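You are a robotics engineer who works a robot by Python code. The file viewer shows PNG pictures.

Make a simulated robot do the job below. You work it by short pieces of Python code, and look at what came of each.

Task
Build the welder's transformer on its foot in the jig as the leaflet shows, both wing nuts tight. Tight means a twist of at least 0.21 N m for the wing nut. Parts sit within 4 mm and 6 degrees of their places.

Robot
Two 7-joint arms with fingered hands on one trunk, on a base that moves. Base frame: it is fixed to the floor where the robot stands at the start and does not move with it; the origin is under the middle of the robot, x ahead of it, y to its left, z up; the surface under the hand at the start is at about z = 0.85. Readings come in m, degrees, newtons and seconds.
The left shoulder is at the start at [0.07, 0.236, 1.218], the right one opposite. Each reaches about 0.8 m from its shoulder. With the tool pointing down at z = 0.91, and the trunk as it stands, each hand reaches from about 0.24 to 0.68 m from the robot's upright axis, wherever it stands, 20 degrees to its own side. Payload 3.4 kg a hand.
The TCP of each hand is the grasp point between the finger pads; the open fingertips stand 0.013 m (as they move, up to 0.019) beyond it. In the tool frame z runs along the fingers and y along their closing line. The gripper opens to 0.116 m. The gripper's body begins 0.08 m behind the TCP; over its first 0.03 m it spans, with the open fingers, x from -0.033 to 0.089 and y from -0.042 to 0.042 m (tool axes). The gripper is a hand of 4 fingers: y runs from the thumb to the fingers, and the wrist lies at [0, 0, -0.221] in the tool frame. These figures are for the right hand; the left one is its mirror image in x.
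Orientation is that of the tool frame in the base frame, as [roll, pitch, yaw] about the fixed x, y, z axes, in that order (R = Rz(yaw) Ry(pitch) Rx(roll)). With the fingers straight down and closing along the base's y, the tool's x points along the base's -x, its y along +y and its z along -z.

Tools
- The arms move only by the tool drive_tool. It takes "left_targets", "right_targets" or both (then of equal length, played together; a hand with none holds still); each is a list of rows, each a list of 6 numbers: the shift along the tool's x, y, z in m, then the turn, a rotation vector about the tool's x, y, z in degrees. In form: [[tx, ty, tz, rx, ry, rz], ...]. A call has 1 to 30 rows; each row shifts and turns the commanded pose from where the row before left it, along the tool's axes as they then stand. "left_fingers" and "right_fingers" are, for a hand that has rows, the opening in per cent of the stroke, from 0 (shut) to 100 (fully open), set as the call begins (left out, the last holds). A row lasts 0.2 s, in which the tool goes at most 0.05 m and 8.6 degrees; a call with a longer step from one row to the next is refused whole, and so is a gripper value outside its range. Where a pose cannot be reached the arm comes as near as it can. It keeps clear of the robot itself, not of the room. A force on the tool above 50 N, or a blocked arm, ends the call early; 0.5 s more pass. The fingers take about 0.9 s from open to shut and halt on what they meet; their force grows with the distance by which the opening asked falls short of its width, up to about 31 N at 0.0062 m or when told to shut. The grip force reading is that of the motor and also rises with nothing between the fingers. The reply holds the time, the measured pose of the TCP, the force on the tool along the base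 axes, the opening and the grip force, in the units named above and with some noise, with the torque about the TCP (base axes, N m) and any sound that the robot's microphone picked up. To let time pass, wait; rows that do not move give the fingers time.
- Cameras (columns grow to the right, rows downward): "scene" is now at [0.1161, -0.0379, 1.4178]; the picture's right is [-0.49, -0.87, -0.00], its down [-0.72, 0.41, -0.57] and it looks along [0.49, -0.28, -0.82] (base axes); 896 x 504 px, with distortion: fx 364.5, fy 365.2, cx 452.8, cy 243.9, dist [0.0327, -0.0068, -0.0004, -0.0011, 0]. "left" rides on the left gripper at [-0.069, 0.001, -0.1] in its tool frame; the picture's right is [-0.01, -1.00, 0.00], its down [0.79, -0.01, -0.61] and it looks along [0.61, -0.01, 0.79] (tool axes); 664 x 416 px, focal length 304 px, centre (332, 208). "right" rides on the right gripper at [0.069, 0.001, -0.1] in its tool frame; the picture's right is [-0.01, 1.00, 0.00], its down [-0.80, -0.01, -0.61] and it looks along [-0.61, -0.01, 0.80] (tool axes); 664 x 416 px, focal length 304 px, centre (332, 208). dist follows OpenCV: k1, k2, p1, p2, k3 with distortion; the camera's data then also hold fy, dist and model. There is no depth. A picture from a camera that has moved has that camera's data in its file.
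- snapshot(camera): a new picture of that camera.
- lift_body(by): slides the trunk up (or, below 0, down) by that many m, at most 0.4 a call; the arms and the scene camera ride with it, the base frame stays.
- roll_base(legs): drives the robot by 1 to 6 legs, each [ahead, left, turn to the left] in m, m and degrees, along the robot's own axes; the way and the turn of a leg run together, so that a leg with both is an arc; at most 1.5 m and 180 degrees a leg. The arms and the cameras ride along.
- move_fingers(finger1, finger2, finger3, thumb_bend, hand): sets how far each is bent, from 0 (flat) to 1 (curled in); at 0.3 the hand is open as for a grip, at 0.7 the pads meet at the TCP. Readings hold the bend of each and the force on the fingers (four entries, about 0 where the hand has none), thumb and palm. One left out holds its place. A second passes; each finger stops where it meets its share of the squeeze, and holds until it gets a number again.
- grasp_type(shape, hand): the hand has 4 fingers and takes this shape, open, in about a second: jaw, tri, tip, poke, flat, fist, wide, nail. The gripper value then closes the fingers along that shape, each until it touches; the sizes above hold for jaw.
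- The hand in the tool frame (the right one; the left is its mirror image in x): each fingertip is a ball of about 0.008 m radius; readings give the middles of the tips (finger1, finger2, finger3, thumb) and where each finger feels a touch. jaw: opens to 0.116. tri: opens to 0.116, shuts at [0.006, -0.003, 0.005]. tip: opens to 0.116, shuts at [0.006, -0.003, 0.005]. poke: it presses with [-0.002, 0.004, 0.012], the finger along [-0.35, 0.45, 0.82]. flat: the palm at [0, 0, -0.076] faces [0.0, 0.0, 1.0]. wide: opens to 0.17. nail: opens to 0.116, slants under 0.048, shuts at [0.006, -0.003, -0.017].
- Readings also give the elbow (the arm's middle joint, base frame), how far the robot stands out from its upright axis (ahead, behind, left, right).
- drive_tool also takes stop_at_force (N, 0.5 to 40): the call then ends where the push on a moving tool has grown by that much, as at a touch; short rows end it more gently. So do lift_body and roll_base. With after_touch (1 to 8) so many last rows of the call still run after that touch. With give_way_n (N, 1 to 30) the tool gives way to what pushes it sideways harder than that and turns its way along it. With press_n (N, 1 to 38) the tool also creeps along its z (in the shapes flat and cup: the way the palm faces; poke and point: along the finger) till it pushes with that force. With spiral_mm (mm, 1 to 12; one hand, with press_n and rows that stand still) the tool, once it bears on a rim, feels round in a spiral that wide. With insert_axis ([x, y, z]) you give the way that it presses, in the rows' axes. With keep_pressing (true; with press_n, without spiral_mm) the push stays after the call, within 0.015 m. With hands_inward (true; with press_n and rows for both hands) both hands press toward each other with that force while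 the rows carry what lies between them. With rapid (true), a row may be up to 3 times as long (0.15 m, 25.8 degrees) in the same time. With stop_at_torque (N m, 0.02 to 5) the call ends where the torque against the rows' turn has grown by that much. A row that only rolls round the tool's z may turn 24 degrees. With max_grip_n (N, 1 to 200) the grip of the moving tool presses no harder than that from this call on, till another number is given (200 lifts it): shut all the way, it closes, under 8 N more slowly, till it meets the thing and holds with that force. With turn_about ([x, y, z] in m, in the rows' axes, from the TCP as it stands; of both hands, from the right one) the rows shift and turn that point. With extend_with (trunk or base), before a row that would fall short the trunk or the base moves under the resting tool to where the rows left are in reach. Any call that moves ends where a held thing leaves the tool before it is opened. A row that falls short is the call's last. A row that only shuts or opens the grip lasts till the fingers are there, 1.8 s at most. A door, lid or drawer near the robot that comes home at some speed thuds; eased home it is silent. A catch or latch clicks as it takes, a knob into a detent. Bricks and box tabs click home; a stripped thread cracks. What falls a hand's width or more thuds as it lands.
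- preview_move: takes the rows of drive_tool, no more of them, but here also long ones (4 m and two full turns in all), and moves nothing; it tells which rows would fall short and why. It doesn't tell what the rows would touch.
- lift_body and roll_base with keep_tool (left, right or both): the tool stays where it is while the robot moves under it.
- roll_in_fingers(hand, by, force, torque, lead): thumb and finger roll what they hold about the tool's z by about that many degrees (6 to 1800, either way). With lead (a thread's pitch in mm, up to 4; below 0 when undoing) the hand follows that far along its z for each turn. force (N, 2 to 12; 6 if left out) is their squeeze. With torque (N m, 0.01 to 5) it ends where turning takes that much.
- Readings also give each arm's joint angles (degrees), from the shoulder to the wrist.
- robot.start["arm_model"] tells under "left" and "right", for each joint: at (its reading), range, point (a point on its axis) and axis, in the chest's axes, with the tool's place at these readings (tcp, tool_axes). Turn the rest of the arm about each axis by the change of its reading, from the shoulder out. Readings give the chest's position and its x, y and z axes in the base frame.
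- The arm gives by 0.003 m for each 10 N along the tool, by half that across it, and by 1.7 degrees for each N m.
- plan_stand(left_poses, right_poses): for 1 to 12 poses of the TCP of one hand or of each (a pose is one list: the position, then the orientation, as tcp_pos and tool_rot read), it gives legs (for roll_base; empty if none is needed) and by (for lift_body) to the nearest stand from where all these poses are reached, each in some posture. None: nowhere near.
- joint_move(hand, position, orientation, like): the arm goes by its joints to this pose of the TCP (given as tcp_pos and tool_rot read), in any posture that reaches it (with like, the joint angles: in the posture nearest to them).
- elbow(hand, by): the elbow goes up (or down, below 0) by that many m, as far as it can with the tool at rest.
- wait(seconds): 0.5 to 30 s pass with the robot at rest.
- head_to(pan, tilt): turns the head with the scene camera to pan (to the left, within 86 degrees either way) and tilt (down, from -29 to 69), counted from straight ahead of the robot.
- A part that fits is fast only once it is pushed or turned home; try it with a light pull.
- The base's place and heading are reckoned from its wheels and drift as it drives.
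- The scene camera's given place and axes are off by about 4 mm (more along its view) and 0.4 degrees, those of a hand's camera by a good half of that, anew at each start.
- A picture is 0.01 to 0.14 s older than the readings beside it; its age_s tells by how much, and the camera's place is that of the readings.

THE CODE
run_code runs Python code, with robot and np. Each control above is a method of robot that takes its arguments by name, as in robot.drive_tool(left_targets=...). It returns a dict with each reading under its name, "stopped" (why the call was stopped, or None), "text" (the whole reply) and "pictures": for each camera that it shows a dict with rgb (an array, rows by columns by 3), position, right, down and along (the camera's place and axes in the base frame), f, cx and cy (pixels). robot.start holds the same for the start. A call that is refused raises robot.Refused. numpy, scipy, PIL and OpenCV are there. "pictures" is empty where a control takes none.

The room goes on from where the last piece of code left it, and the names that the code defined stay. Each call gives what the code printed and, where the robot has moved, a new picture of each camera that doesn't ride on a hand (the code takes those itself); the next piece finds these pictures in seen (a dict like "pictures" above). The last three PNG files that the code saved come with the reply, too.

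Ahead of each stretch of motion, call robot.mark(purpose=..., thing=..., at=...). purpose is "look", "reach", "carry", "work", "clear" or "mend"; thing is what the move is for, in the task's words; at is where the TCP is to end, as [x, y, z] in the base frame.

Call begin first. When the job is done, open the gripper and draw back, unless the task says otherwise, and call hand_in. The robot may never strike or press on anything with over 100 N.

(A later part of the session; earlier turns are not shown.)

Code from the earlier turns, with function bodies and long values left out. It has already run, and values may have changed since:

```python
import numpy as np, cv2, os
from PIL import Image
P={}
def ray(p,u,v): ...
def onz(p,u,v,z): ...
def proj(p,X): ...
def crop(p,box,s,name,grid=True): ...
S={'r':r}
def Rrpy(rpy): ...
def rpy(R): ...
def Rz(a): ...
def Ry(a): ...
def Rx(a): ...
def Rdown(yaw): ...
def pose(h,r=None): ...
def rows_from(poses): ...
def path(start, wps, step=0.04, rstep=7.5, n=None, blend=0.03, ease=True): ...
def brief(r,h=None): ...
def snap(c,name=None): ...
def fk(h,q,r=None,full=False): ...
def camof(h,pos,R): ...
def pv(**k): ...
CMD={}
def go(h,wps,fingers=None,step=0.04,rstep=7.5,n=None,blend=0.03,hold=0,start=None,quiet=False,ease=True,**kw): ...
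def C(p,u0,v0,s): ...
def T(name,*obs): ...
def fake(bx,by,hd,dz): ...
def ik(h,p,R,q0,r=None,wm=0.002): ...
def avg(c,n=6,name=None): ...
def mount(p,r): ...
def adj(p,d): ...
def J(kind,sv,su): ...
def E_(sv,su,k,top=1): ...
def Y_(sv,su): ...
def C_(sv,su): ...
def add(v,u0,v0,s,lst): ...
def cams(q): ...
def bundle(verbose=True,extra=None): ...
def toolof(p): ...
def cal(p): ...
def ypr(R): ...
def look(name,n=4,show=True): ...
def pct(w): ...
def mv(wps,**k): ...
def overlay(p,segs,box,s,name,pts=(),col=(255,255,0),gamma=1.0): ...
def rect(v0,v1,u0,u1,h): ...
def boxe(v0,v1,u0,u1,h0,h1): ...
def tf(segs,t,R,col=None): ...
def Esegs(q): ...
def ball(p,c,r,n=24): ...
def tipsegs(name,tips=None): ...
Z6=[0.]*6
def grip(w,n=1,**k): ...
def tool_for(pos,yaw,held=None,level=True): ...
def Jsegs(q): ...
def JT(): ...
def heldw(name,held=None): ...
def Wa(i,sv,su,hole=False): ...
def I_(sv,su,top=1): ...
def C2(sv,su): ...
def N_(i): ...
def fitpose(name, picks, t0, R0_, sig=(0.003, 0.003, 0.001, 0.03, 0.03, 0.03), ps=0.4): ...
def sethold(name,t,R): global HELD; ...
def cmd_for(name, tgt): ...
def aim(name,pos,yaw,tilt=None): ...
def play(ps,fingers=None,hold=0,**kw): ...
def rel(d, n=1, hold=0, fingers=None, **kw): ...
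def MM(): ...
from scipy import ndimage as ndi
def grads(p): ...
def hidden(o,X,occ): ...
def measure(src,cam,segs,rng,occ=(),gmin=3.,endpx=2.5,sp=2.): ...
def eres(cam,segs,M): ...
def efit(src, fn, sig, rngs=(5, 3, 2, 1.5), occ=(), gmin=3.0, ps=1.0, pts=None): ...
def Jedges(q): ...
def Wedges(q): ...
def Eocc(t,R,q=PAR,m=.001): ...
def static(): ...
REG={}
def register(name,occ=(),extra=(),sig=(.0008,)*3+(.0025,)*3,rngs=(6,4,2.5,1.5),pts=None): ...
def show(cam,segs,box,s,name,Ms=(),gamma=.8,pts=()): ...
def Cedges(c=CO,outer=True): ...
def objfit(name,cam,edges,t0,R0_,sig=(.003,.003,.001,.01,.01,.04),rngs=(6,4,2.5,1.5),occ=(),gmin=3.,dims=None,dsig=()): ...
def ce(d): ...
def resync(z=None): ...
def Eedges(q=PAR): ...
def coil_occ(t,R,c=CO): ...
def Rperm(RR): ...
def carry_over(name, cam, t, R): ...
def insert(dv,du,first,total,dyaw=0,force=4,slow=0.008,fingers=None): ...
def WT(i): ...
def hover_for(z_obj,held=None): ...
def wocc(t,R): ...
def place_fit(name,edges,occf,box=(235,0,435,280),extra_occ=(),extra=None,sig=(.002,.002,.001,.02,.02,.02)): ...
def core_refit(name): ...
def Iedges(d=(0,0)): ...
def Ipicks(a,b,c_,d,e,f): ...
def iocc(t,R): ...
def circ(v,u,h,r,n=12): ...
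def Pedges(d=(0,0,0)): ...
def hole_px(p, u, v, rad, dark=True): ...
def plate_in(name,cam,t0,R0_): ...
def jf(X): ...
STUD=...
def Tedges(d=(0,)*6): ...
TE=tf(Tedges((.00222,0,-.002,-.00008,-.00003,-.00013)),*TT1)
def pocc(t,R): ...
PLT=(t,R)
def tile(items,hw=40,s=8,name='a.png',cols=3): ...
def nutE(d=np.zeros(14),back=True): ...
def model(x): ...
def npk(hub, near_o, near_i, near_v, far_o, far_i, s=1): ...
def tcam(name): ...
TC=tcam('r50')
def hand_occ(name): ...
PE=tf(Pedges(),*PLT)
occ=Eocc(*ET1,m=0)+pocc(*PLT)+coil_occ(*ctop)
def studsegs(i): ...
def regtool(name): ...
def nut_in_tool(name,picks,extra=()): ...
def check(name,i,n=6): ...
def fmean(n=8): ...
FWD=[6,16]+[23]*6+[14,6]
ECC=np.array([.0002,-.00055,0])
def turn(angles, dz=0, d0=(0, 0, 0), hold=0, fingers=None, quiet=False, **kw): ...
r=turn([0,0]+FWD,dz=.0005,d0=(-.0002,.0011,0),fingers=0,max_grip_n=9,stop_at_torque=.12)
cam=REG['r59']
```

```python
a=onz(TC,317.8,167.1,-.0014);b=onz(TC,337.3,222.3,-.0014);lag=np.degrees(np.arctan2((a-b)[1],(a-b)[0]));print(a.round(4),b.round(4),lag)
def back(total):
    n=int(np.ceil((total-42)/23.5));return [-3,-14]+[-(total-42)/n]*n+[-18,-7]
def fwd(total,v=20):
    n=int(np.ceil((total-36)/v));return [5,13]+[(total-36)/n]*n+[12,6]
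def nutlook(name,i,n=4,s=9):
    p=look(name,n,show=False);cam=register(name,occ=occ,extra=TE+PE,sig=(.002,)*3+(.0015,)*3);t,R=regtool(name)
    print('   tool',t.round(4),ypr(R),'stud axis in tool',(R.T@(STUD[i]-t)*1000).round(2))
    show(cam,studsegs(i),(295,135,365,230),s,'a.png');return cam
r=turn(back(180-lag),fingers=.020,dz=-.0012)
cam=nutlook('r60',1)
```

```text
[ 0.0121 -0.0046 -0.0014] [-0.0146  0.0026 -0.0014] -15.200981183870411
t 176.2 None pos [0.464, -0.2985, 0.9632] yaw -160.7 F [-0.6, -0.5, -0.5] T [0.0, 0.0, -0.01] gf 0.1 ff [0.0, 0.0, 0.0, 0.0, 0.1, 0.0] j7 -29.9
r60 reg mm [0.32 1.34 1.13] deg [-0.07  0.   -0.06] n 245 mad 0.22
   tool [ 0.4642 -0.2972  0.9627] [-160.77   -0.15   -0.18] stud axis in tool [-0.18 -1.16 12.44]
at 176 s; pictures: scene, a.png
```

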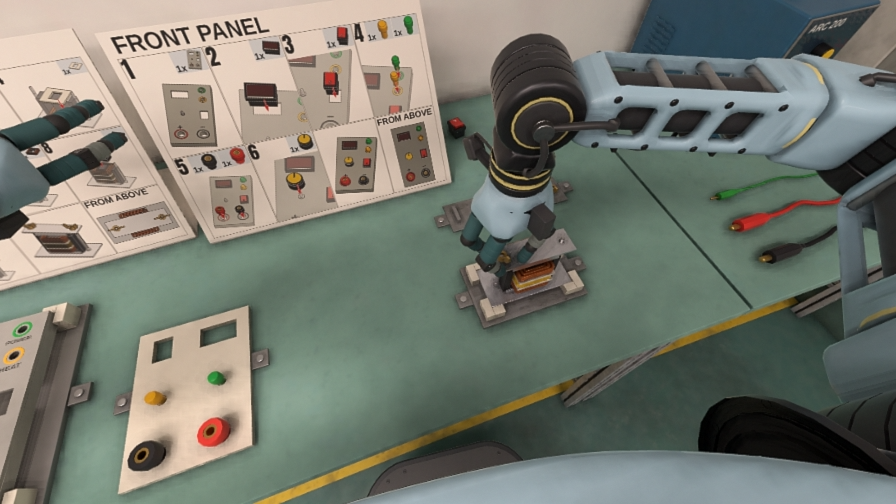

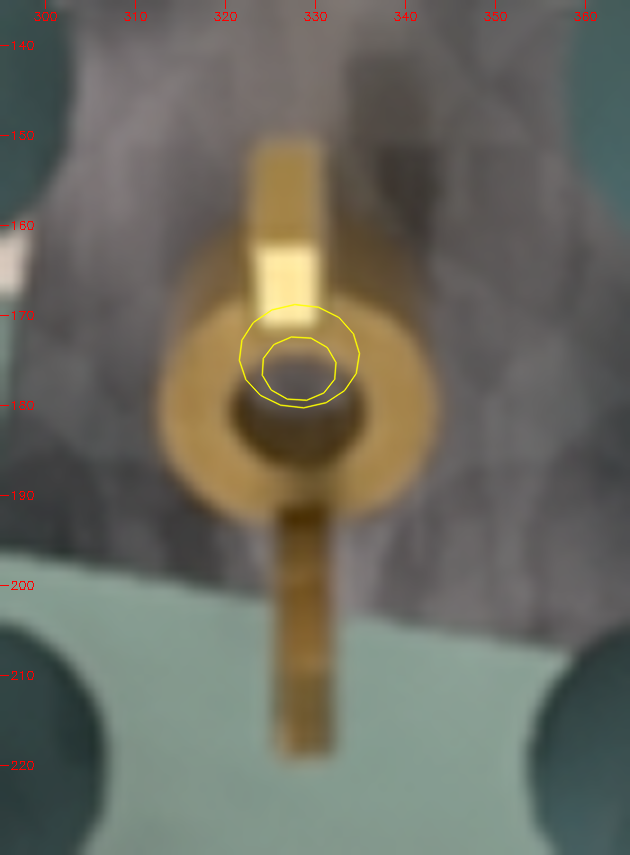

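```python
import matplotlib
matplotlib.use('Agg')
import matplotlib.pyplot as plt
def prof(nm,u,v):
    im=np.asarray(P[nm]['rgb'],float);vs=np.arange(v-16,v+16,.1)
    o=np.mean([[ndi.map_coordinates(im[...,k],[vs-.5,np.full_like(vs,u+du-.5)],order=3) for k in range(3)] for du in(-1,0,1)],0)
    return vs,o
fig,ax=plt.subplots(3,1,figsize=(11,10))
for nm,(u,v) in (('r56',(328.9,181.1)),('r57',(329.6,180.2)),('r58',(332.9,180.9)),('r59',(328.6,184.4)),('r60',(328.2,180.8))):
    vs,o=prof(nm,u,v);g=np.gradient(o[0],.1);m=(vs>v+4)&(vs<v+9);ve=vs[m][np.argmax(g[m])]
    gb=np.gradient(o[2],.1);m=(vs>v-3)&(vs<v+4);vb=vs[m][np.argmin(gb[m])]
    print(nm,round(ve,2),round(vb,2),round(ve-vb,2))
    ax[0].plot(vs-ve,o[0],label=nm);ax[1].plot(vs-ve,o[2]);ax[2].plot(vs-ve,o[2]/o[0])
ax[0].legend();[a.grid() for a in ax];plt.savefig('a.png')
tile([('r58',333,178),('r60',328,178)],hw=26,s=14,name='b.png',cols=2)
```

```text
Traceback (most recent call last):
  File "code108", line 1, in <module>
    import matplotlib
ModuleNotFoundError: No module named 'matplotlib'
at 176 s; pictures: none, as the robot has not moved
```

```python
def prof(nm,u,v):
    im=np.asarray(P[nm]['rgb'],float);vs=np.arange(v-16,v+16,.1)
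    o=np.mean([[ndi.map_coordinates(im[...,k],[vs-.5,np.full_like(vs,u+du-.5)],order=3) for k in range(3)] for du in(-1,0,1)],0)
    return vs,o
def depth(nm,u,v,verbose=False):
    vs,o=prof(nm,u,v);g=ndi.gaussian_filter1d(o[0],4,order=1);m=(vs>v+4)&(vs<v+9);ve=vs[m][np.argmax(g[m])]
    gb=ndi.gaussian_filter1d(o[2],4,order=1);m=(vs>v-3)&(vs<v+5.5);vb=vs[m][np.argmin(gb[m])]
    print(nm,round(ve,2),round(vb,2),'gap px',round(ve-vb,2))
    if verbose: print('   B',np.interp(ve+np.arange(-14,2),vs,o[2]).round().astype(int))
for nm,(u,v) in (('r56',(328.9,181.1)),('r57',(329.6,180.2)),('r58',(332.9,180.9)),('r59',(328.6,184.4)),('r60',(328.2,180.8))): depth(nm,u,v,True)
tile([('r58',333,178),('r60',328,178)],hw=26,s=14,name='b.png',cols=2)
```

```text
r56 187.4 180.1 gap px 7.3
   B [25 34 40 43 42 41 36 24 17 16 16 16 15 14 22 31]
r57 186.8 180.6 gap px 6.2
   B [33 40 50 54 55 56 55 48 31 17 15 15 13 12 24 38]
r58 187.3 181.1 gap px 6.2
   B [66 69 71 76 78 76 75 65 39 19 14 13 11  9 22 36]
r59 190.9 185.2 gap px 5.7
   B [39 44 46 50 52 53 53 52 40 21 12 11  9 11 22 33]
r60 187.1 181.1 gap px 6.0
   B [69 70 60 60 60 58 55 50 38 24 19 19 17 16 25 35]
at 176 s; pictures: b.png
```

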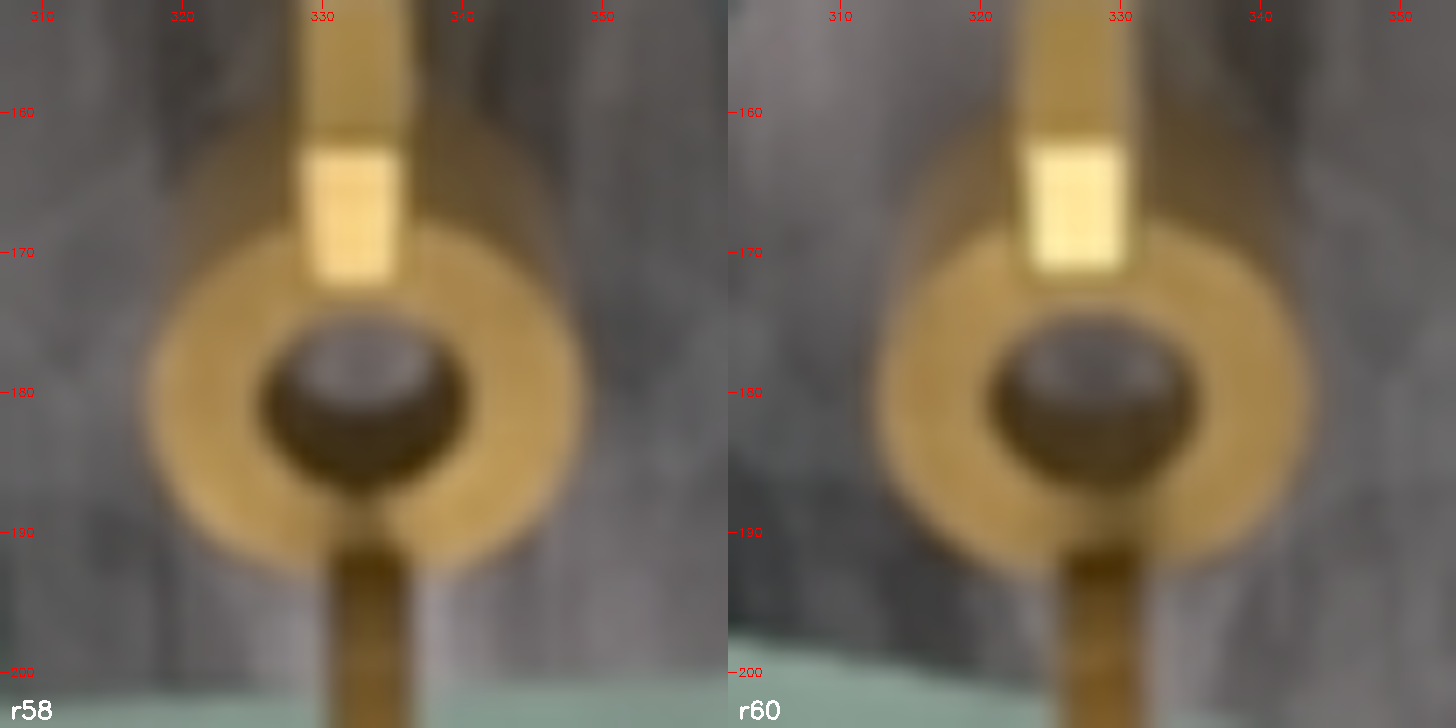

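```python
r=turn([0,0,0,0],d0=(0,-.0005,0),fingers=0,max_grip_n=8)
r=turn(fwd(195),press_n=1.5,stop_at_torque=.12)
cam=nutlook('r61',1)
```

```text
t 177.9 None pos [0.463, -0.2955, 0.9649] yaw -160.7 F [-1.8, 1.9, 0.3] T [0.01, -0.02, 0.0] gf 8.4 ff [5.9, 6.6, 8.1, 0.1, 6.9, 0.1] j7 -29.8
   touch [[0.0153, 0.0015, 0.0054], [-0.0165, 0.0027, 0.0055], [-0.0162, -0.0007, 0.0048], [0.016, -0.0017, 0.0049]]
t 180.9 None pos [0.4646, -0.2969, 0.9623] yaw 4.1 F [-1.8, -4.9, 1.1] T [-0.04, 0.0, 0.04] gf 7.8 ff [5.9, 7.5, 8.2, 0.0, 9.8, 0.0] j7 165.4
   touch [[0.0158, 0.0006, 0.0041], [-0.0159, 0.0032, 0.0037], [-0.0159, -0.0001, 0.004], [0.0165, -0.0021, 0.0039]]
r61 reg mm [-1.24  1.32  0.23] deg [-0.23 -0.    0.  ] n 396 mad 0.2
   tool [ 0.4631 -0.2965  0.9623] [ 4.27  0.4  -0.  ] stud axis in tool [-0.43  0.27 12.08]
at 181 s; pictures: scene, a.png
```

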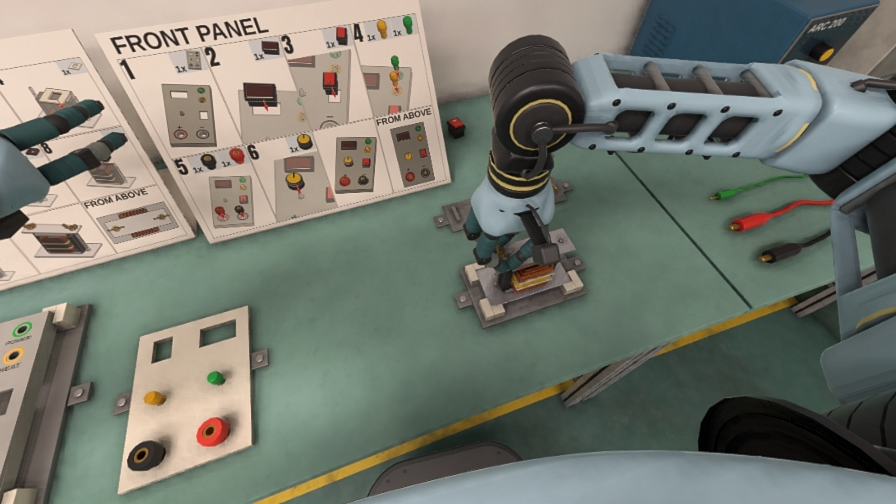

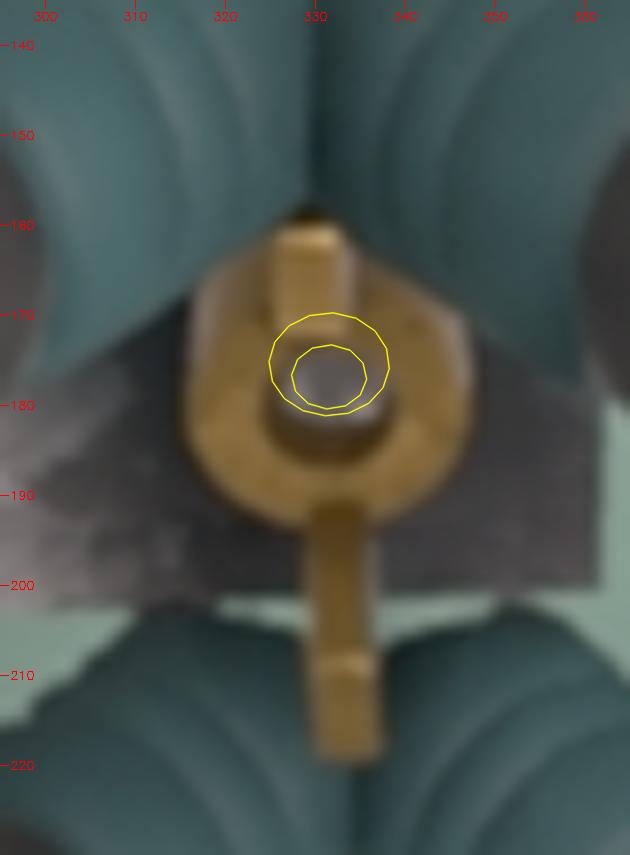

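```python
ECC=np.array([.0001,-.0003,0]); NAT=np.array([-.0006,-.0004]); IDX=[62]
def wing_lag(r):
    T=r.get('right_touch')
    if not T or any(x is None for x in T): return None
    T=np.array(T);return float(np.degrees(np.arctan2((T[0,1]+T[3,1]-T[1,1]-T[2,1])/2,.032)))
def nm_():
    IDX[0]+=1;return 'r%d'%(IDX[0]-1)
def stroke(i,hubtop,grip_n=8,tq=.12,lag=None,v=20):
    lag=wing_lag(S['r']) if lag is None else lag
    if lag is None or abs(lag)>10: print('lag unclear',lag);return None
    r=turn(back(180-lag),fingers=.020)
    nm=nm_();nutlook(nm,i);t,R=regtool(nm);s=R.T@(STUD[i]-t)
    u,vv=proj(REG[nm],[np.r_[STUD[i][:2],hubtop]])[0];depth(nm,u,vv+.3)
    d0=np.r_[np.clip(.8*(s[:2]-NAT),-.0015,.0015),np.clip(t[2]-(hubtop+.0097),-.002,.002)];print('   lag',round(lag,1),'shift',(d0*1000).round(1))
    r=turn([0,0,0],d0=d0,fingers=0,max_grip_n=grip_n)
    if wing_lag(r) is None: print('not all fingers touch');return None
    tot=min(165.5-r['right_joint angles'][6],200)
    return turn(fwd(tot,v),press_n=1.5,stop_at_torque=tq)
for k,h in enumerate((.9529,.9524,.9519)):
    r=stroke(1,h)
    if r is None or r['stopped'] or r['right_wrist_torque'][2]>.09: break
cam=nutlook(nm_(),1)
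```

```text
t 184.0 None pos [0.4643, -0.296, 0.9632] yaw -171.6 F [0.3, -0.6, -1.1] T [-0.02, 0.01, 0.04] gf 0.0 ff [0.0, 0.0, 0.0, 0.0, 0.0, 0.0] j7 -19.0
r62 reg mm [ 0.88  1.16 -0.44] deg [ 0.02  0.03 -0.09] n 316 mad 0.36
   tool [ 0.4652 -0.2957  0.9628] [-171.39   -0.16   -0.18] stud axis in tool [-1.56  0.23 12.56]
r62 187.98 183.18 gap px 4.8
   lag -4.1 shift [-0.8  0.5  0.2]
t 186.2 None pos [0.4649, -0.2975, 0.9604] yaw -171.7 F [0.9, -0.4, -0.4] T [-0.01, -0.03, 0.0] gf 6.0 ff [4.9, 4.3, 3.8, 0.1, 4.5, 0.0] j7 -18.8
   touch [[0.0161, 0.0012, 0.0031], [-0.0161, 0.0021, 0.0038], [-0.016, -0.0013, 0.0029], [0.0162, -0.0015, 0.0023]]
t 189.2 None pos [0.4645, -0.2964, 0.957] yaw 4.1 F [0.9, -2.2, 4.4] T [-0.12, 0.09, 0.06] gf 8.4 ff [0.1, 0.0, 0.0, 0.0, 15.1, 0.0] j7 165.5
   touch [None, None, None, [0.0154, -0.0074, 0.0076]]
lag unclear None
r63 reg mm [ 0.54  1.58 -1.16] deg [-0.16  0.04 -0.06] n 400 mad 0.15
   tool [ 0.4635 -0.2948  0.9579] [4.11 0.16 0.07] stud axis in tool [-0.01 -1.42  7.7 ]
at 189 s; pictures: scene, a.png
```

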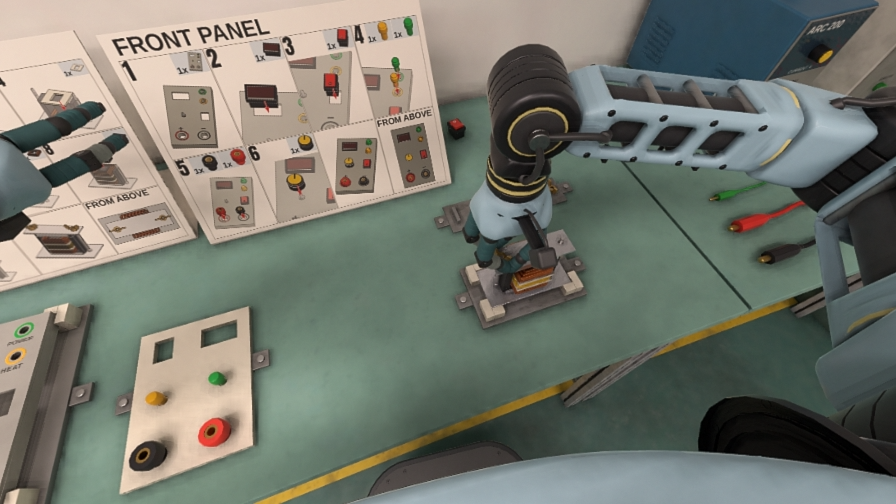

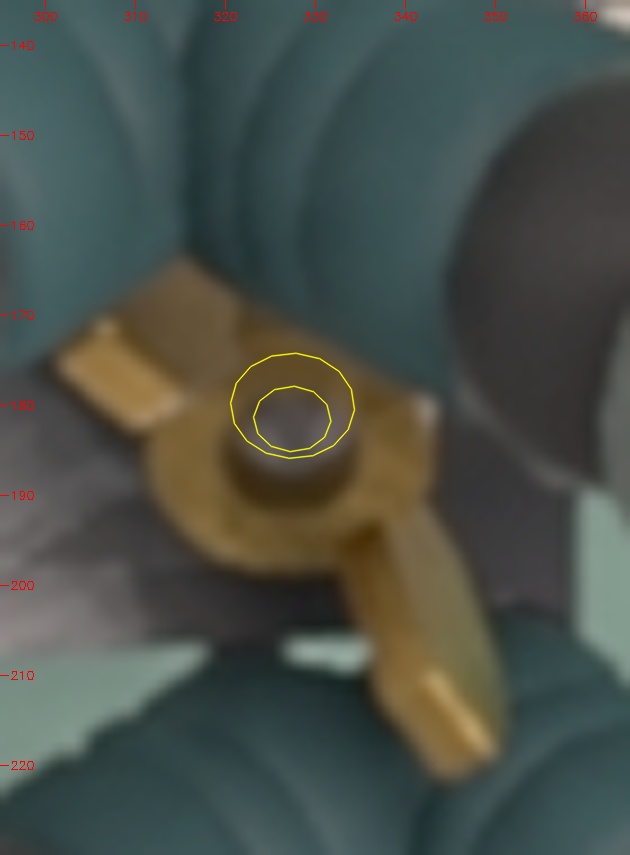

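```python
a=onz(TC,304,173.5,-.0035);b=onz(TC,347.5,220,-.0035);al=np.degrees(np.arctan2((a-b)[1],(a-b)[0]));print(a.round(4),b.round(4),al)
depth('r63',327.3,185.5,True)
print(S['r']['right_fingertips'],S['r']['chest position'],S['r']['trunk travel left (down, up)'] if 'trunk travel left (down, up)' in S['r'] else list(S['r'].keys()))
cam=register('r63',occ=occ,extra=TE)
tP,RP,M,sg=objfit('r63',cam,Pedges(),*PLT,sig=(.002,.002,.0005,.005,.005,.02),rngs=(4,2.5,1.5))
show(cam,static()+PE+studsegs(0)+studsegs(1),(60,10,420,260),3,'a.png',Ms=[M])
```

```text
[ 0.0107 -0.0097 -0.0035] [-0.0116  0.0068 -0.0035] -36.46703831372367
r63 191.9 187.5 gap px 4.4
   B [32 39 45 50 53 54 56 58 57 48 29 15 11 11 19 27]
[[0.019, 0.0003, 0.0022], [-0.0184, 0.0081, 0.004], [-0.0189, -0.0018, 0.0008], [0.0191, -0.0078, 0.0054]] [0.1093, -0.1673, 1.1617] [-0.666, 0.274]
r63 reg mm [ 0.59  1.02 -0.78] deg [-0.15  0.18 -0.  ] n 222 mad 0.14
obj [ 0.4688 -0.3406  0.9433] yaw 6.68 lean [-0.05 -0.25] | shift [ 0.15 -0.2   0.07] [-0.12 -0.19 -0.09] dims [] sd [0.13 0.16 0.21] [0.23 0.22 0.16] n 179 mad 0.13
at 189 s; pictures: a.png
```

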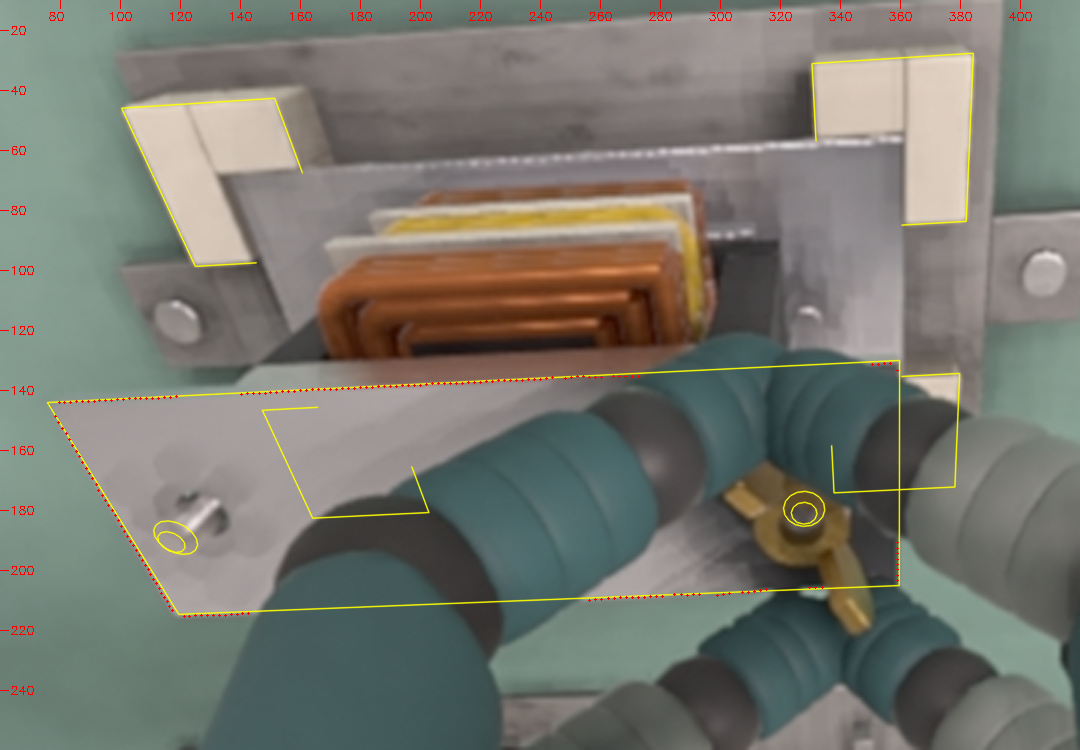

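```python
EP=np.array([.0185,-.0003,0])   # nut axis between finger1 and thumb, tool frame
def swing(angles,e0=None,dz=0,hold=0,fingers=None,first=0,ramp=None,**kw):
    # roll about the nut's axis, which goes from e0 to EP in the tool frame during the rows first..first+ramp
    p,R=CMD['right'];e0=EP if e0 is None else np.r_[e0[:2],0];A=p+R@e0;n=len(angles);ramp=ramp or n-first;ps=[(p,R)]
    for k,a in enumerate(angles):
        f=np.clip((k+1-first)/ramp,0,1);R=R@Rz(a);ps.append((A-R@(e0+(EP-e0)*f)+R[:,2]*dz*f,R))
    rows=rows_from(ps)
    for r_,a in zip(rows,angles): r_[3:]=[0.,0.,float(a)]
    a={'right_targets':rows+[Z6]*hold}
    if fingers is not None: a['right_fingers']=pct(fingers)
    r=robot.drive_tool(**a,**kw);S['r']=r;p,R=ps[-1]
    if r['stopped']:
        D=R.T@pose('right')[1];R=R@Rz(np.degrees(np.arctan2(D[1,0],D[0,0])));p=A-R@EP+R[:,2]*dz
    CMD['right']=(p,R)
    print('t',r['t'],r['stopped'],'pos',r['right_tcp_pos'],'yaw',round(ypr(pose('right')[1])[0],1),'F',r['right_wrist_force'],'T',r['right_wrist_torque'],'Tnut',round(tnut(r),3),'w',r['right_grip_width'],'ff',r['right_finger forces'],'j7',r['right_joint angles'][6])
    known=('t:','left_','right_','trunk travel','robot x','stands out','chest','head pan','right joints allow','stopped in')
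    for l in r['text'].split('\n'):
        if l.strip() and not l.startswith(known): print('  >>',l)
    if r.get('right_touch'): print('   touch',r['right_touch'])
    return r
def tnut(r):
    # torque on the hand about the nut's axis (+ resists tightening)
    e=pose('right',r)[1]@EP;return float(r['right_wrist_torque'][2]-np.cross(e,r['right_wrist_force'])[2])
def pairlook(name,i,n=4,s=7):
    p=look(name,n,show=False);cam=register(name,occ=occ,extra=TE+PE,sig=(.002,)*3+(.0015,)*3);t,R=regtool(name)
    e=R.T@(STUD[i]-t);print('   tool',t.round(4),ypr(R),'stud top in tool',(e*1000).round(2))
    show(cam,studsegs(i),(265,85,395,195),s,'a.png');return e
robot.mark(purpose='mend',thing='wing nut',at=[float(STUD[1][0]-.0178),float(STUD[1][1]-.005),.9632])
r=swing([0,-4,-14]+[-21.3]*7+[-17,-7.4],e0=np.array([0,-.0014]),dz=-.006,fingers=.036,first=1,ramp=6,max_grip_n=200)
e=pairlook(nm_(),1)
```

```text
Traceback (most recent call last):
  File "code113", line 29, in <module>
    r=swing([0,-4,-14]+[-21.3]*7+[-17,-7.4],e0=np.array([0,-.0014]),dz=-.006,fingers=.036,first=1,ramp=6,max_grip_n=200)
  File "code113", line 11, in swing
    r=robot.drive_tool(**a,**kw);S['r']=r;p,R=ps[-1]
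Refused: row 3 steps farther than a row can; nothing moved
at 189 s; pictures: scene
```

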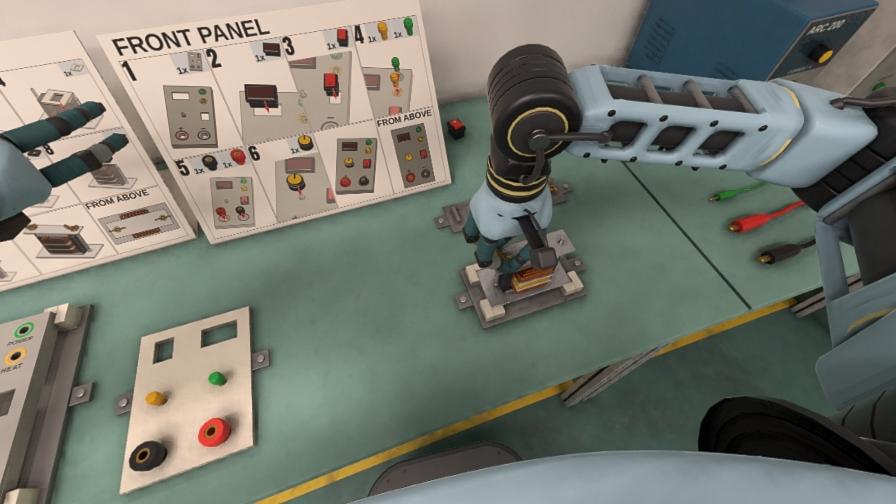

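```python
def swing(angles,shifts=(),hold=0,fingers=None,**kw):
    # roll about the point EP (the nut's axis); shifts (base axes) move that point in the first rows
    p,R=CMD['right'];A=p+R@EP;rows=[]
    for k,a in enumerate(angles):
        s=np.array(shifts[k],float) if k<len(shifts) else np.zeros(3)
        rows.append([*map(float,R.T@s),0.,0.,float(a)]);A=A+s;R=R@Rz(a)
    a={'right_targets':rows+[Z6]*hold,'turn_about':[float(x) for x in EP]}
    if fingers is not None: a['right_fingers']=pct(fingers)
    r=robot.drive_tool(**a,**kw);S['r']=r
    if r['stopped']:
        D=R.T@pose('right')[1];R=R@Rz(np.degrees(np.arctan2(D[1,0],D[0,0])))
    CMD['right']=(A-R@EP,R)
    print('t',r['t'],r['stopped'],'pos',r['right_tcp_pos'],'yaw',round(ypr(pose('right')[1])[0],1),'F',r['right_wrist_force'],'T',r['right_wrist_torque'],'Tnut',round(tnut(r),3),'w',r['right_grip_width'],'ff',r['right_finger forces'],'j7',r['right_joint angles'][6])
    known=('t:','left_','right_','trunk travel','robot x','stands out','chest','head pan','right joints allow','stopped in')
    for l in r['text'].split('\n'):
        if l.strip() and not l.startswith(known): print('  >>',l)
    if r.get('right_touch'): print('   touch',r['right_touch'])
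    return r
R_=CMD['right'][1]; D=R_@(np.array([0,-.0014,0])-EP)+[0,0,.006]
try:
    r=swing([0,-4,-8.5]+[-22.1]*7+[-17,-7.3],shifts=[(0,0,0),D*.45,D*.55],fingers=.036,max_grip_n=200)
    e=pairlook(nm_(),1)
except robot.Refused as ex: print('refused',ex)
```

```text
refused row 4 steps farther than a row can; nothing moved
at 189 s; pictures: scene
```

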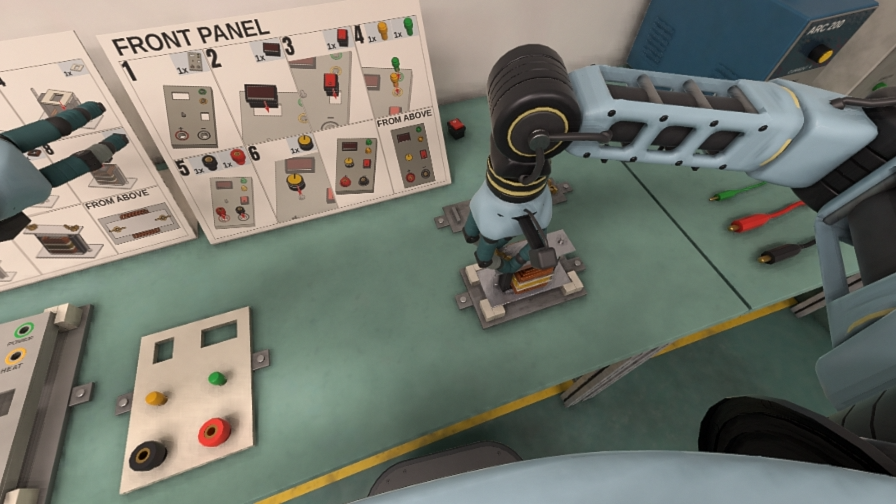

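```python
try:
    r=swing([0,-4,-10]+[-19.2]*8+[-16,-8],shifts=[(0,0,0),D*.3,D*.4,D*.3],fingers=.036,max_grip_n=200,rapid=True)
    e=pairlook(nm_(),1)
except robot.Refused as ex: print('refused',ex)
```

```text
t 193.9 None pos [0.4461, -0.3019, 0.9642] yaw -164.2 F [-0.1, 0.3, 0.5] T [0.02, -0.02, -0.03] Tnut -0.036 w 0.0356 ff [0.0, 0.0, 0.0, 0.0, 0.1, 0.1] j7 -24.1
r64 reg mm [1.58 1.21 0.43] deg [-0.03  0.01 -0.15] n 373 mad 0.17
   tool [ 0.4462 -0.3015  0.9635] [-164.14    0.05   -0.13] stud top in tool [18.18 -0.35 13.29]
at 194 s; pictures: scene, a.png
```

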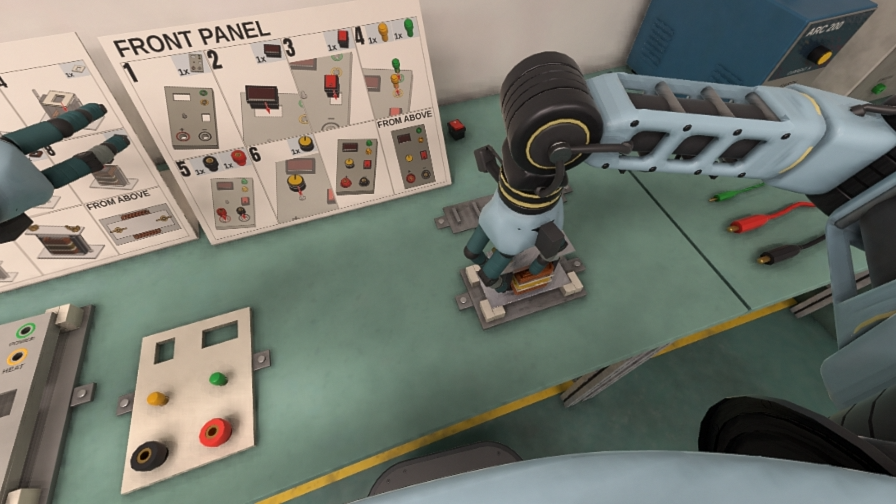

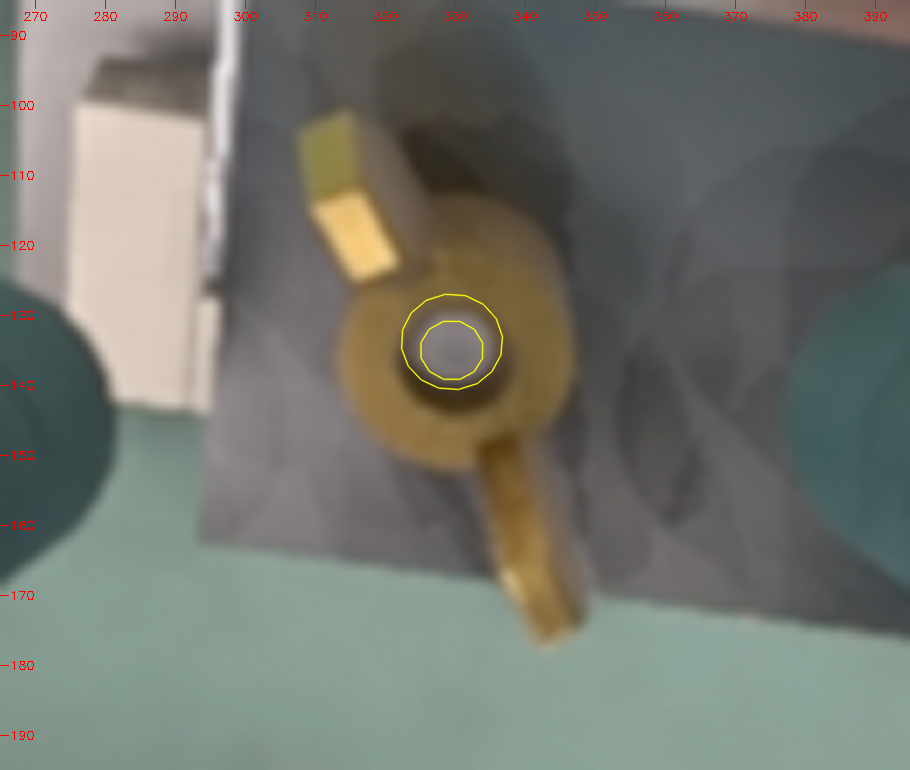

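```python
def pfwd(total,v=14):
    n=int(np.ceil((total-24)/v));return [0,3,9]+[(total-24)/n]*n+[8,4]
robot.mark(purpose='work',thing='wing nut',at=[float(STUD[1][0]+.0185),float(STUD[1][1]),.963])
r=swing(pfwd(189),shifts=[CMD['right'][1]@np.r_[e[:2]-EP[:2],0]*.7+[0,0,-.0004]],fingers=.010,rapid=True,stop_at_torque=.17)
e=pairlook(nm_(),1)
```

```text
t 198.2 None pos [0.4823, -0.2941, 0.9625] yaw 6.8 F [2.1, 0.0, 0.6] T [0.02, 0.0, 0.06] Tnut 0.055 w 0.0099 ff [0.8, 0.0, 0.0, 0.1, 2.5, 0.1] j7 160.3
   touch [[0.0135, 0.0081, 0.0046], None, None, [0.0231, -0.0081, 0.0051]]
r65 reg mm [-0.23  0.2  -0.93] deg [-0.24  0.02 -0.08] n 460 mad 0.18
   tool [ 0.481  -0.2939  0.9624] [ 6.75  0.09 -0.02] stud top in tool [17.56 -0.25 12.1 ]
at 198 s; pictures: scene, a.png
```

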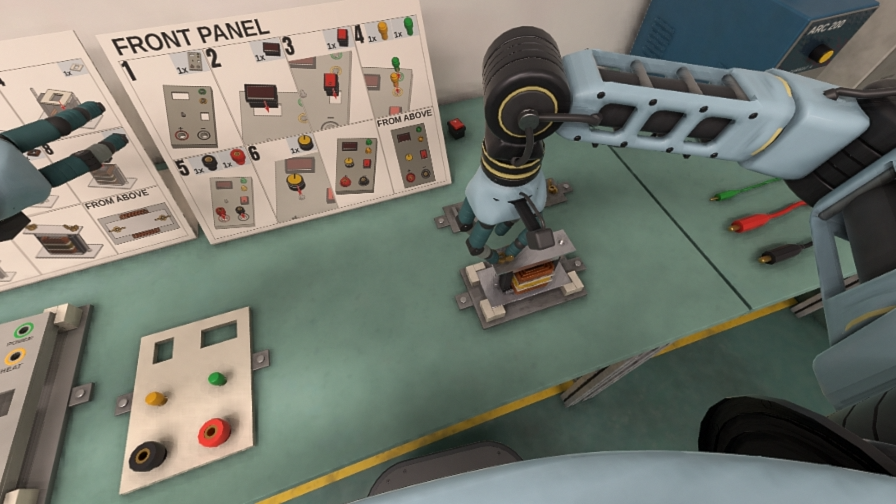

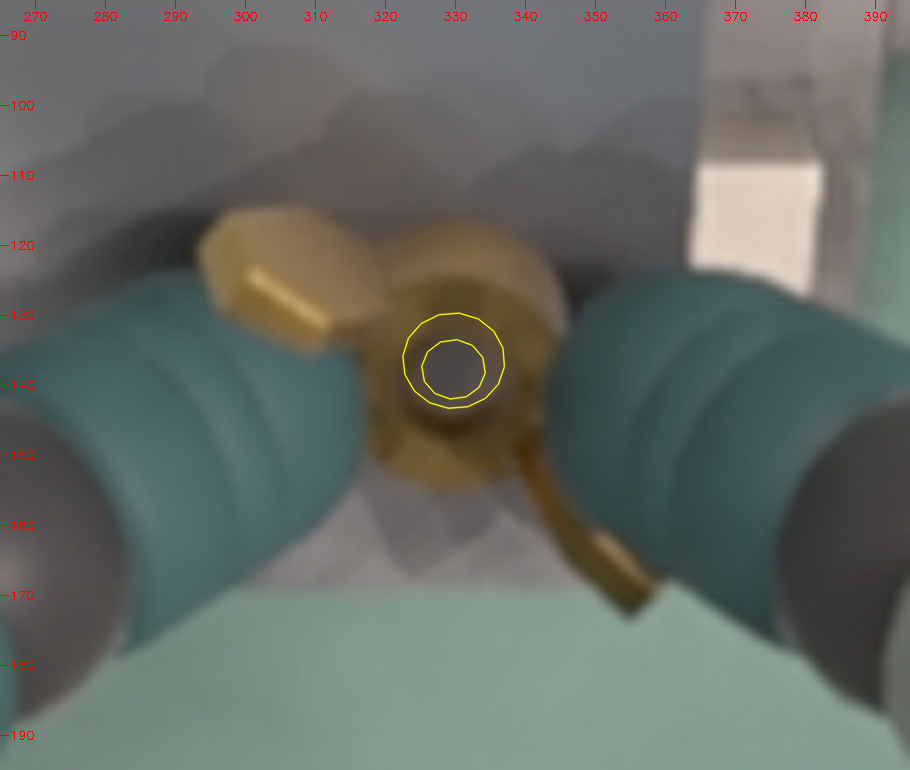

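```python
def pback(total,v=21):
    n=int(np.ceil((total-42)/v));return [-6,-14]+[-(total-42)/n]*n+[-15,-7]
def pstroke(i,zt,v=14,tq=.17,total=198):
    r=swing(pback(total),fingers=.036,rapid=True)
    nm=nm_();e=pairlook(nm,i);t,R=regtool(nm)
    s=R@np.r_[e[:2]-EP[:2],0]*.6+[0,0,np.clip(.6*(zt-t[2]),-.0015,.0015)];print('   shift',(s*1000).round(1))
    Image.open('a.png').save('b.png')
    return swing(pfwd(total,v),shifts=[s],fingers=.010,rapid=v>8.5,stop_at_torque=tq)
for zt in (.9626,.9621):
    r=pstroke(1,zt)
    if r['stopped'] or tnut(r)>.12: break
e=pairlook(nm_(),1)
```

```text
t 201.2 None pos [0.4465, -0.3047, 0.9631] yaw -155.3 F [-1.1, 0.3, -0.4] T [-0.01, -0.01, -0.02] Tnut -0.034 w 0.0368 ff [0.0, 0.0, 0.0, 0.1, 0.0, 0.1] j7 -33.9
r66 reg mm [-0.33 -0.02  0.5 ] deg [-0.04  0.05 -0.07] n 347 mad 0.22
   tool [ 0.4481 -0.3045  0.9625] [-155.24   -0.08    0.05] stud top in tool [17.53 -0.99 12.21]
   shift [-0.7  0.1  0.1]
t 205.8 None pos [0.4821, -0.2945, 0.9637] yaw 6.6 F [1.5, -1.1, -1.0] T [0.0, -0.02, -0.01] Tnut -0.034 w 0.0098 ff [0.4, 0.1, 0.0, 0.0, 1.9, 0.0] j7 160.5
   touch [[0.0123, 0.0076, 0.004], None, None, [0.0231, -0.008, 0.0047]]
t 208.8 None pos [0.446, -0.3068, 0.9615] yaw -155.4 F [0.9, -0.2, -0.2] T [-0.01, 0.05, -0.02] Tnut -0.009 w 0.0354 ff [0.0, 0.0, 0.1, 0.1, 0.0, 0.0] j7 -33.7
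r67 reg mm [ 1.25  0.58 -0.42] deg [-0.01  0.08 -0.06] n 352 mad 0.18
   tool [ 0.4474 -0.3048  0.9626] [-155.27   -0.11   -0.08] stud top in tool [18.38 -0.95 12.36]
   shift [-0.2  0.3 -0.3]
t 213.3 None pos [0.4822, -0.2941, 0.9633] yaw 6.4 F [3.0, -0.9, -0.8] T [-0.01, 0.0, 0.05] Tnut 0.026 w 0.0103 ff [0.7, 0.0, 0.1, 0.0, 3.4, 0.1] j7 160.7
   touch [[0.013, 0.009, 0.004], None, None, [0.0227, -0.0093, 0.0042]]
r68 reg mm [-1.53  2.47  0.06] deg [-0.17  0.05  0.04] n 459 mad 0.19
   tool [ 0.4811 -0.2936  0.9625] [6.47 0.15 0.18] stud top in tool [17.65 -0.67 12.17]
at 213 s; pictures: scene, b.png, a.png
```

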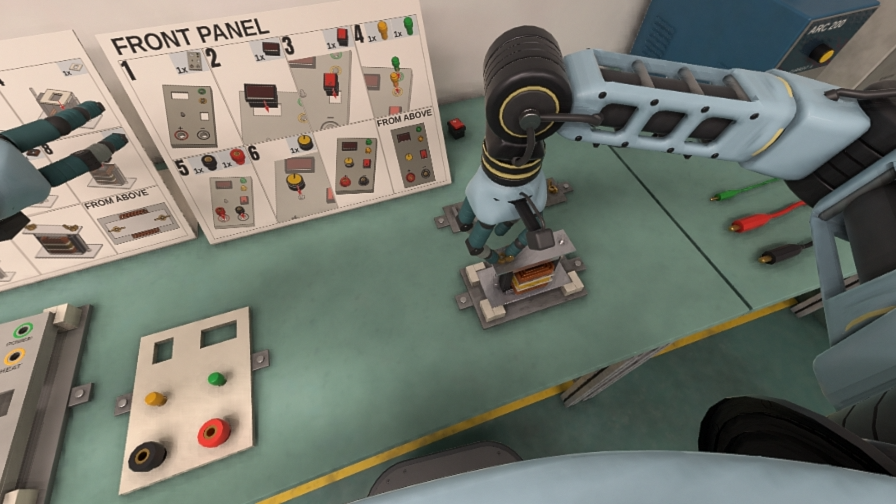

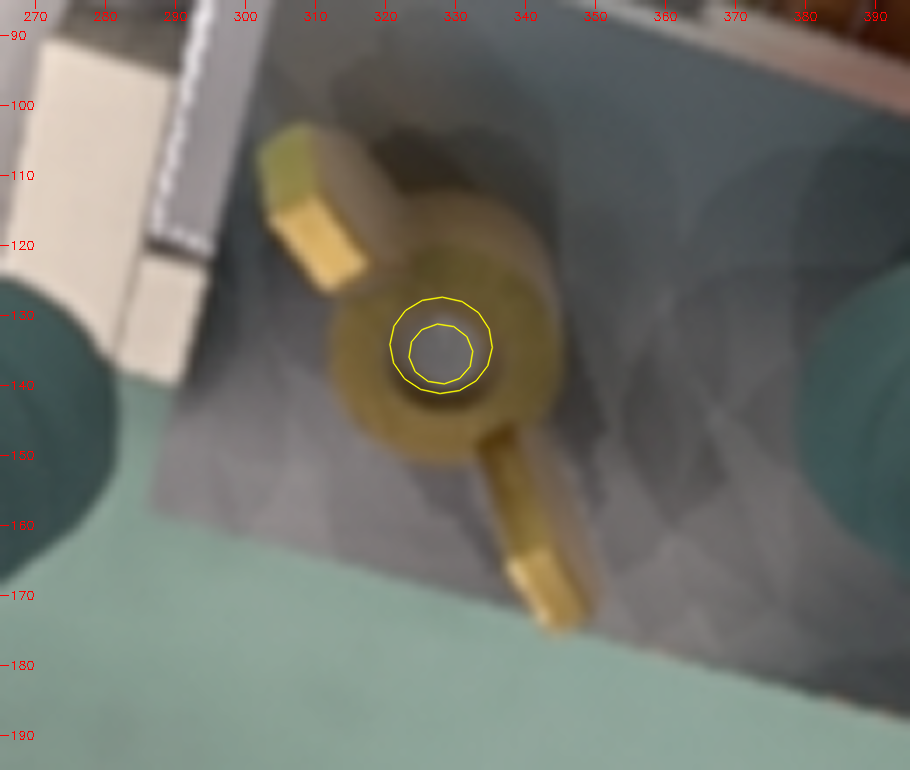

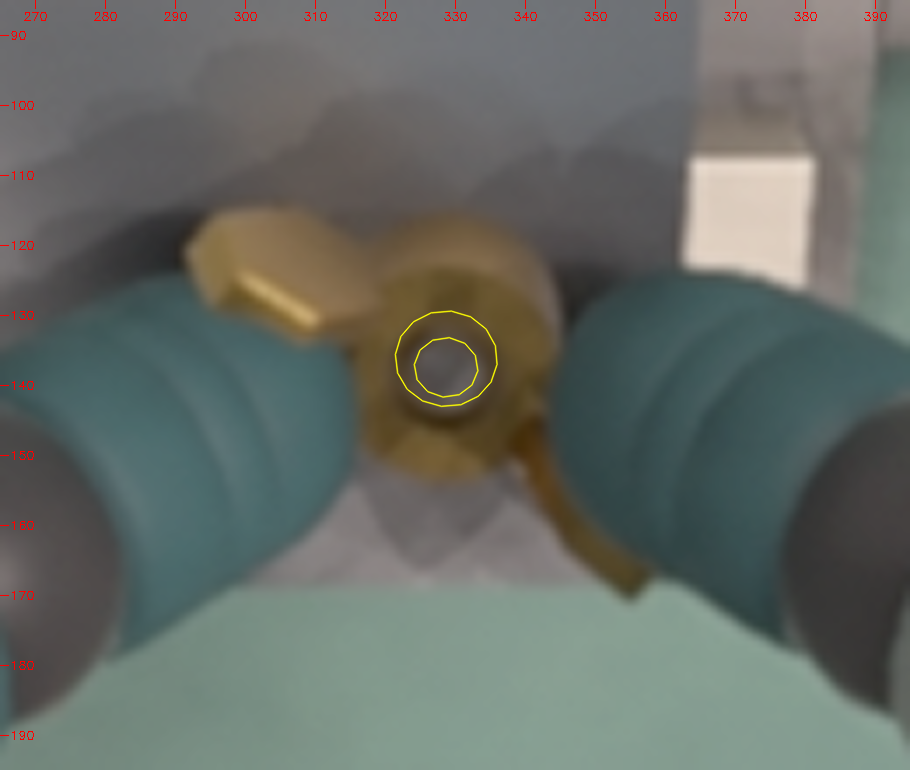

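```python
EP=np.array([.0193,0,0]); ETG=np.array([.0186,-.0003])
def pstroke(i,zt,v=14,tq=.17,total=198,gain=.7):
    r=swing(pback(total),fingers=.036,rapid=True)
    nm=nm_();e=pairlook(nm,i);t,R=regtool(nm)
    s=R@np.r_[e[:2]-ETG,0]*gain+[0,0,np.clip(.6*(zt-t[2]),-.0015,.0015)];print('   shift',(s*1000).round(1))
    Image.open('a.png').save('b.png')
    an=pfwd(total,v) if v>8.5 else [0,3,6]+[(total-13)/22]*22+[4]
    return swing(an,shifts=[s],fingers=.010,rapid=v>8.5,stop_at_torque=tq)
r=pstroke(1,.9614,v=8.5,tq=.15)
e=pairlook(nm_(),1)
```

```text
t 216.1 None pos [0.4451, -0.3058, 0.9622] yaw -155.1 F [0.5, -0.6, -0.7] T [0.04, 0.02, -0.01] Tnut 0.005 w 0.0357 ff [0.0, 0.0, 0.0, 0.0, 0.0, 0.1] j7 -33.6
r69 reg mm [1.16 1.14 0.94] deg [-0.01  0.05 -0.09] n 351 mad 0.16
   tool [ 0.446  -0.3045  0.9622] [-155.09   -0.      0.07] stud top in tool [19.45 -0.11 11.98]
   shift [ 0.6  0.1 -0.5]
t 221.8 stopped in row 22 (right hand): the torque grew by the amount asked; the commanded pose is now the measured one pos [0.4755, -0.2808, 0.9609] yaw 46.0 F [0.2, 2.4, 0.1] T [-0.01, 0.01, 0.1] Tnut 0.129 w 0.0107 ff [6.0, 0.0, 0.0, 0.1, 6.9, 0.1] j7 123.6
   touch [[0.0136, 0.0097, 0.004], None, None, [0.0225, -0.0101, 0.0046]]
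r70 reg mm [0.44 0.12 1.14] deg [ 0.05  0.08 -0.06] n 437 mad 0.17
   tool [ 0.4757 -0.2813  0.9617] [46.14  0.08  0.08] stud top in tool [19.13 -1.62 11.4 ]
at 222 s; pictures: scene, b.png, a.png
```

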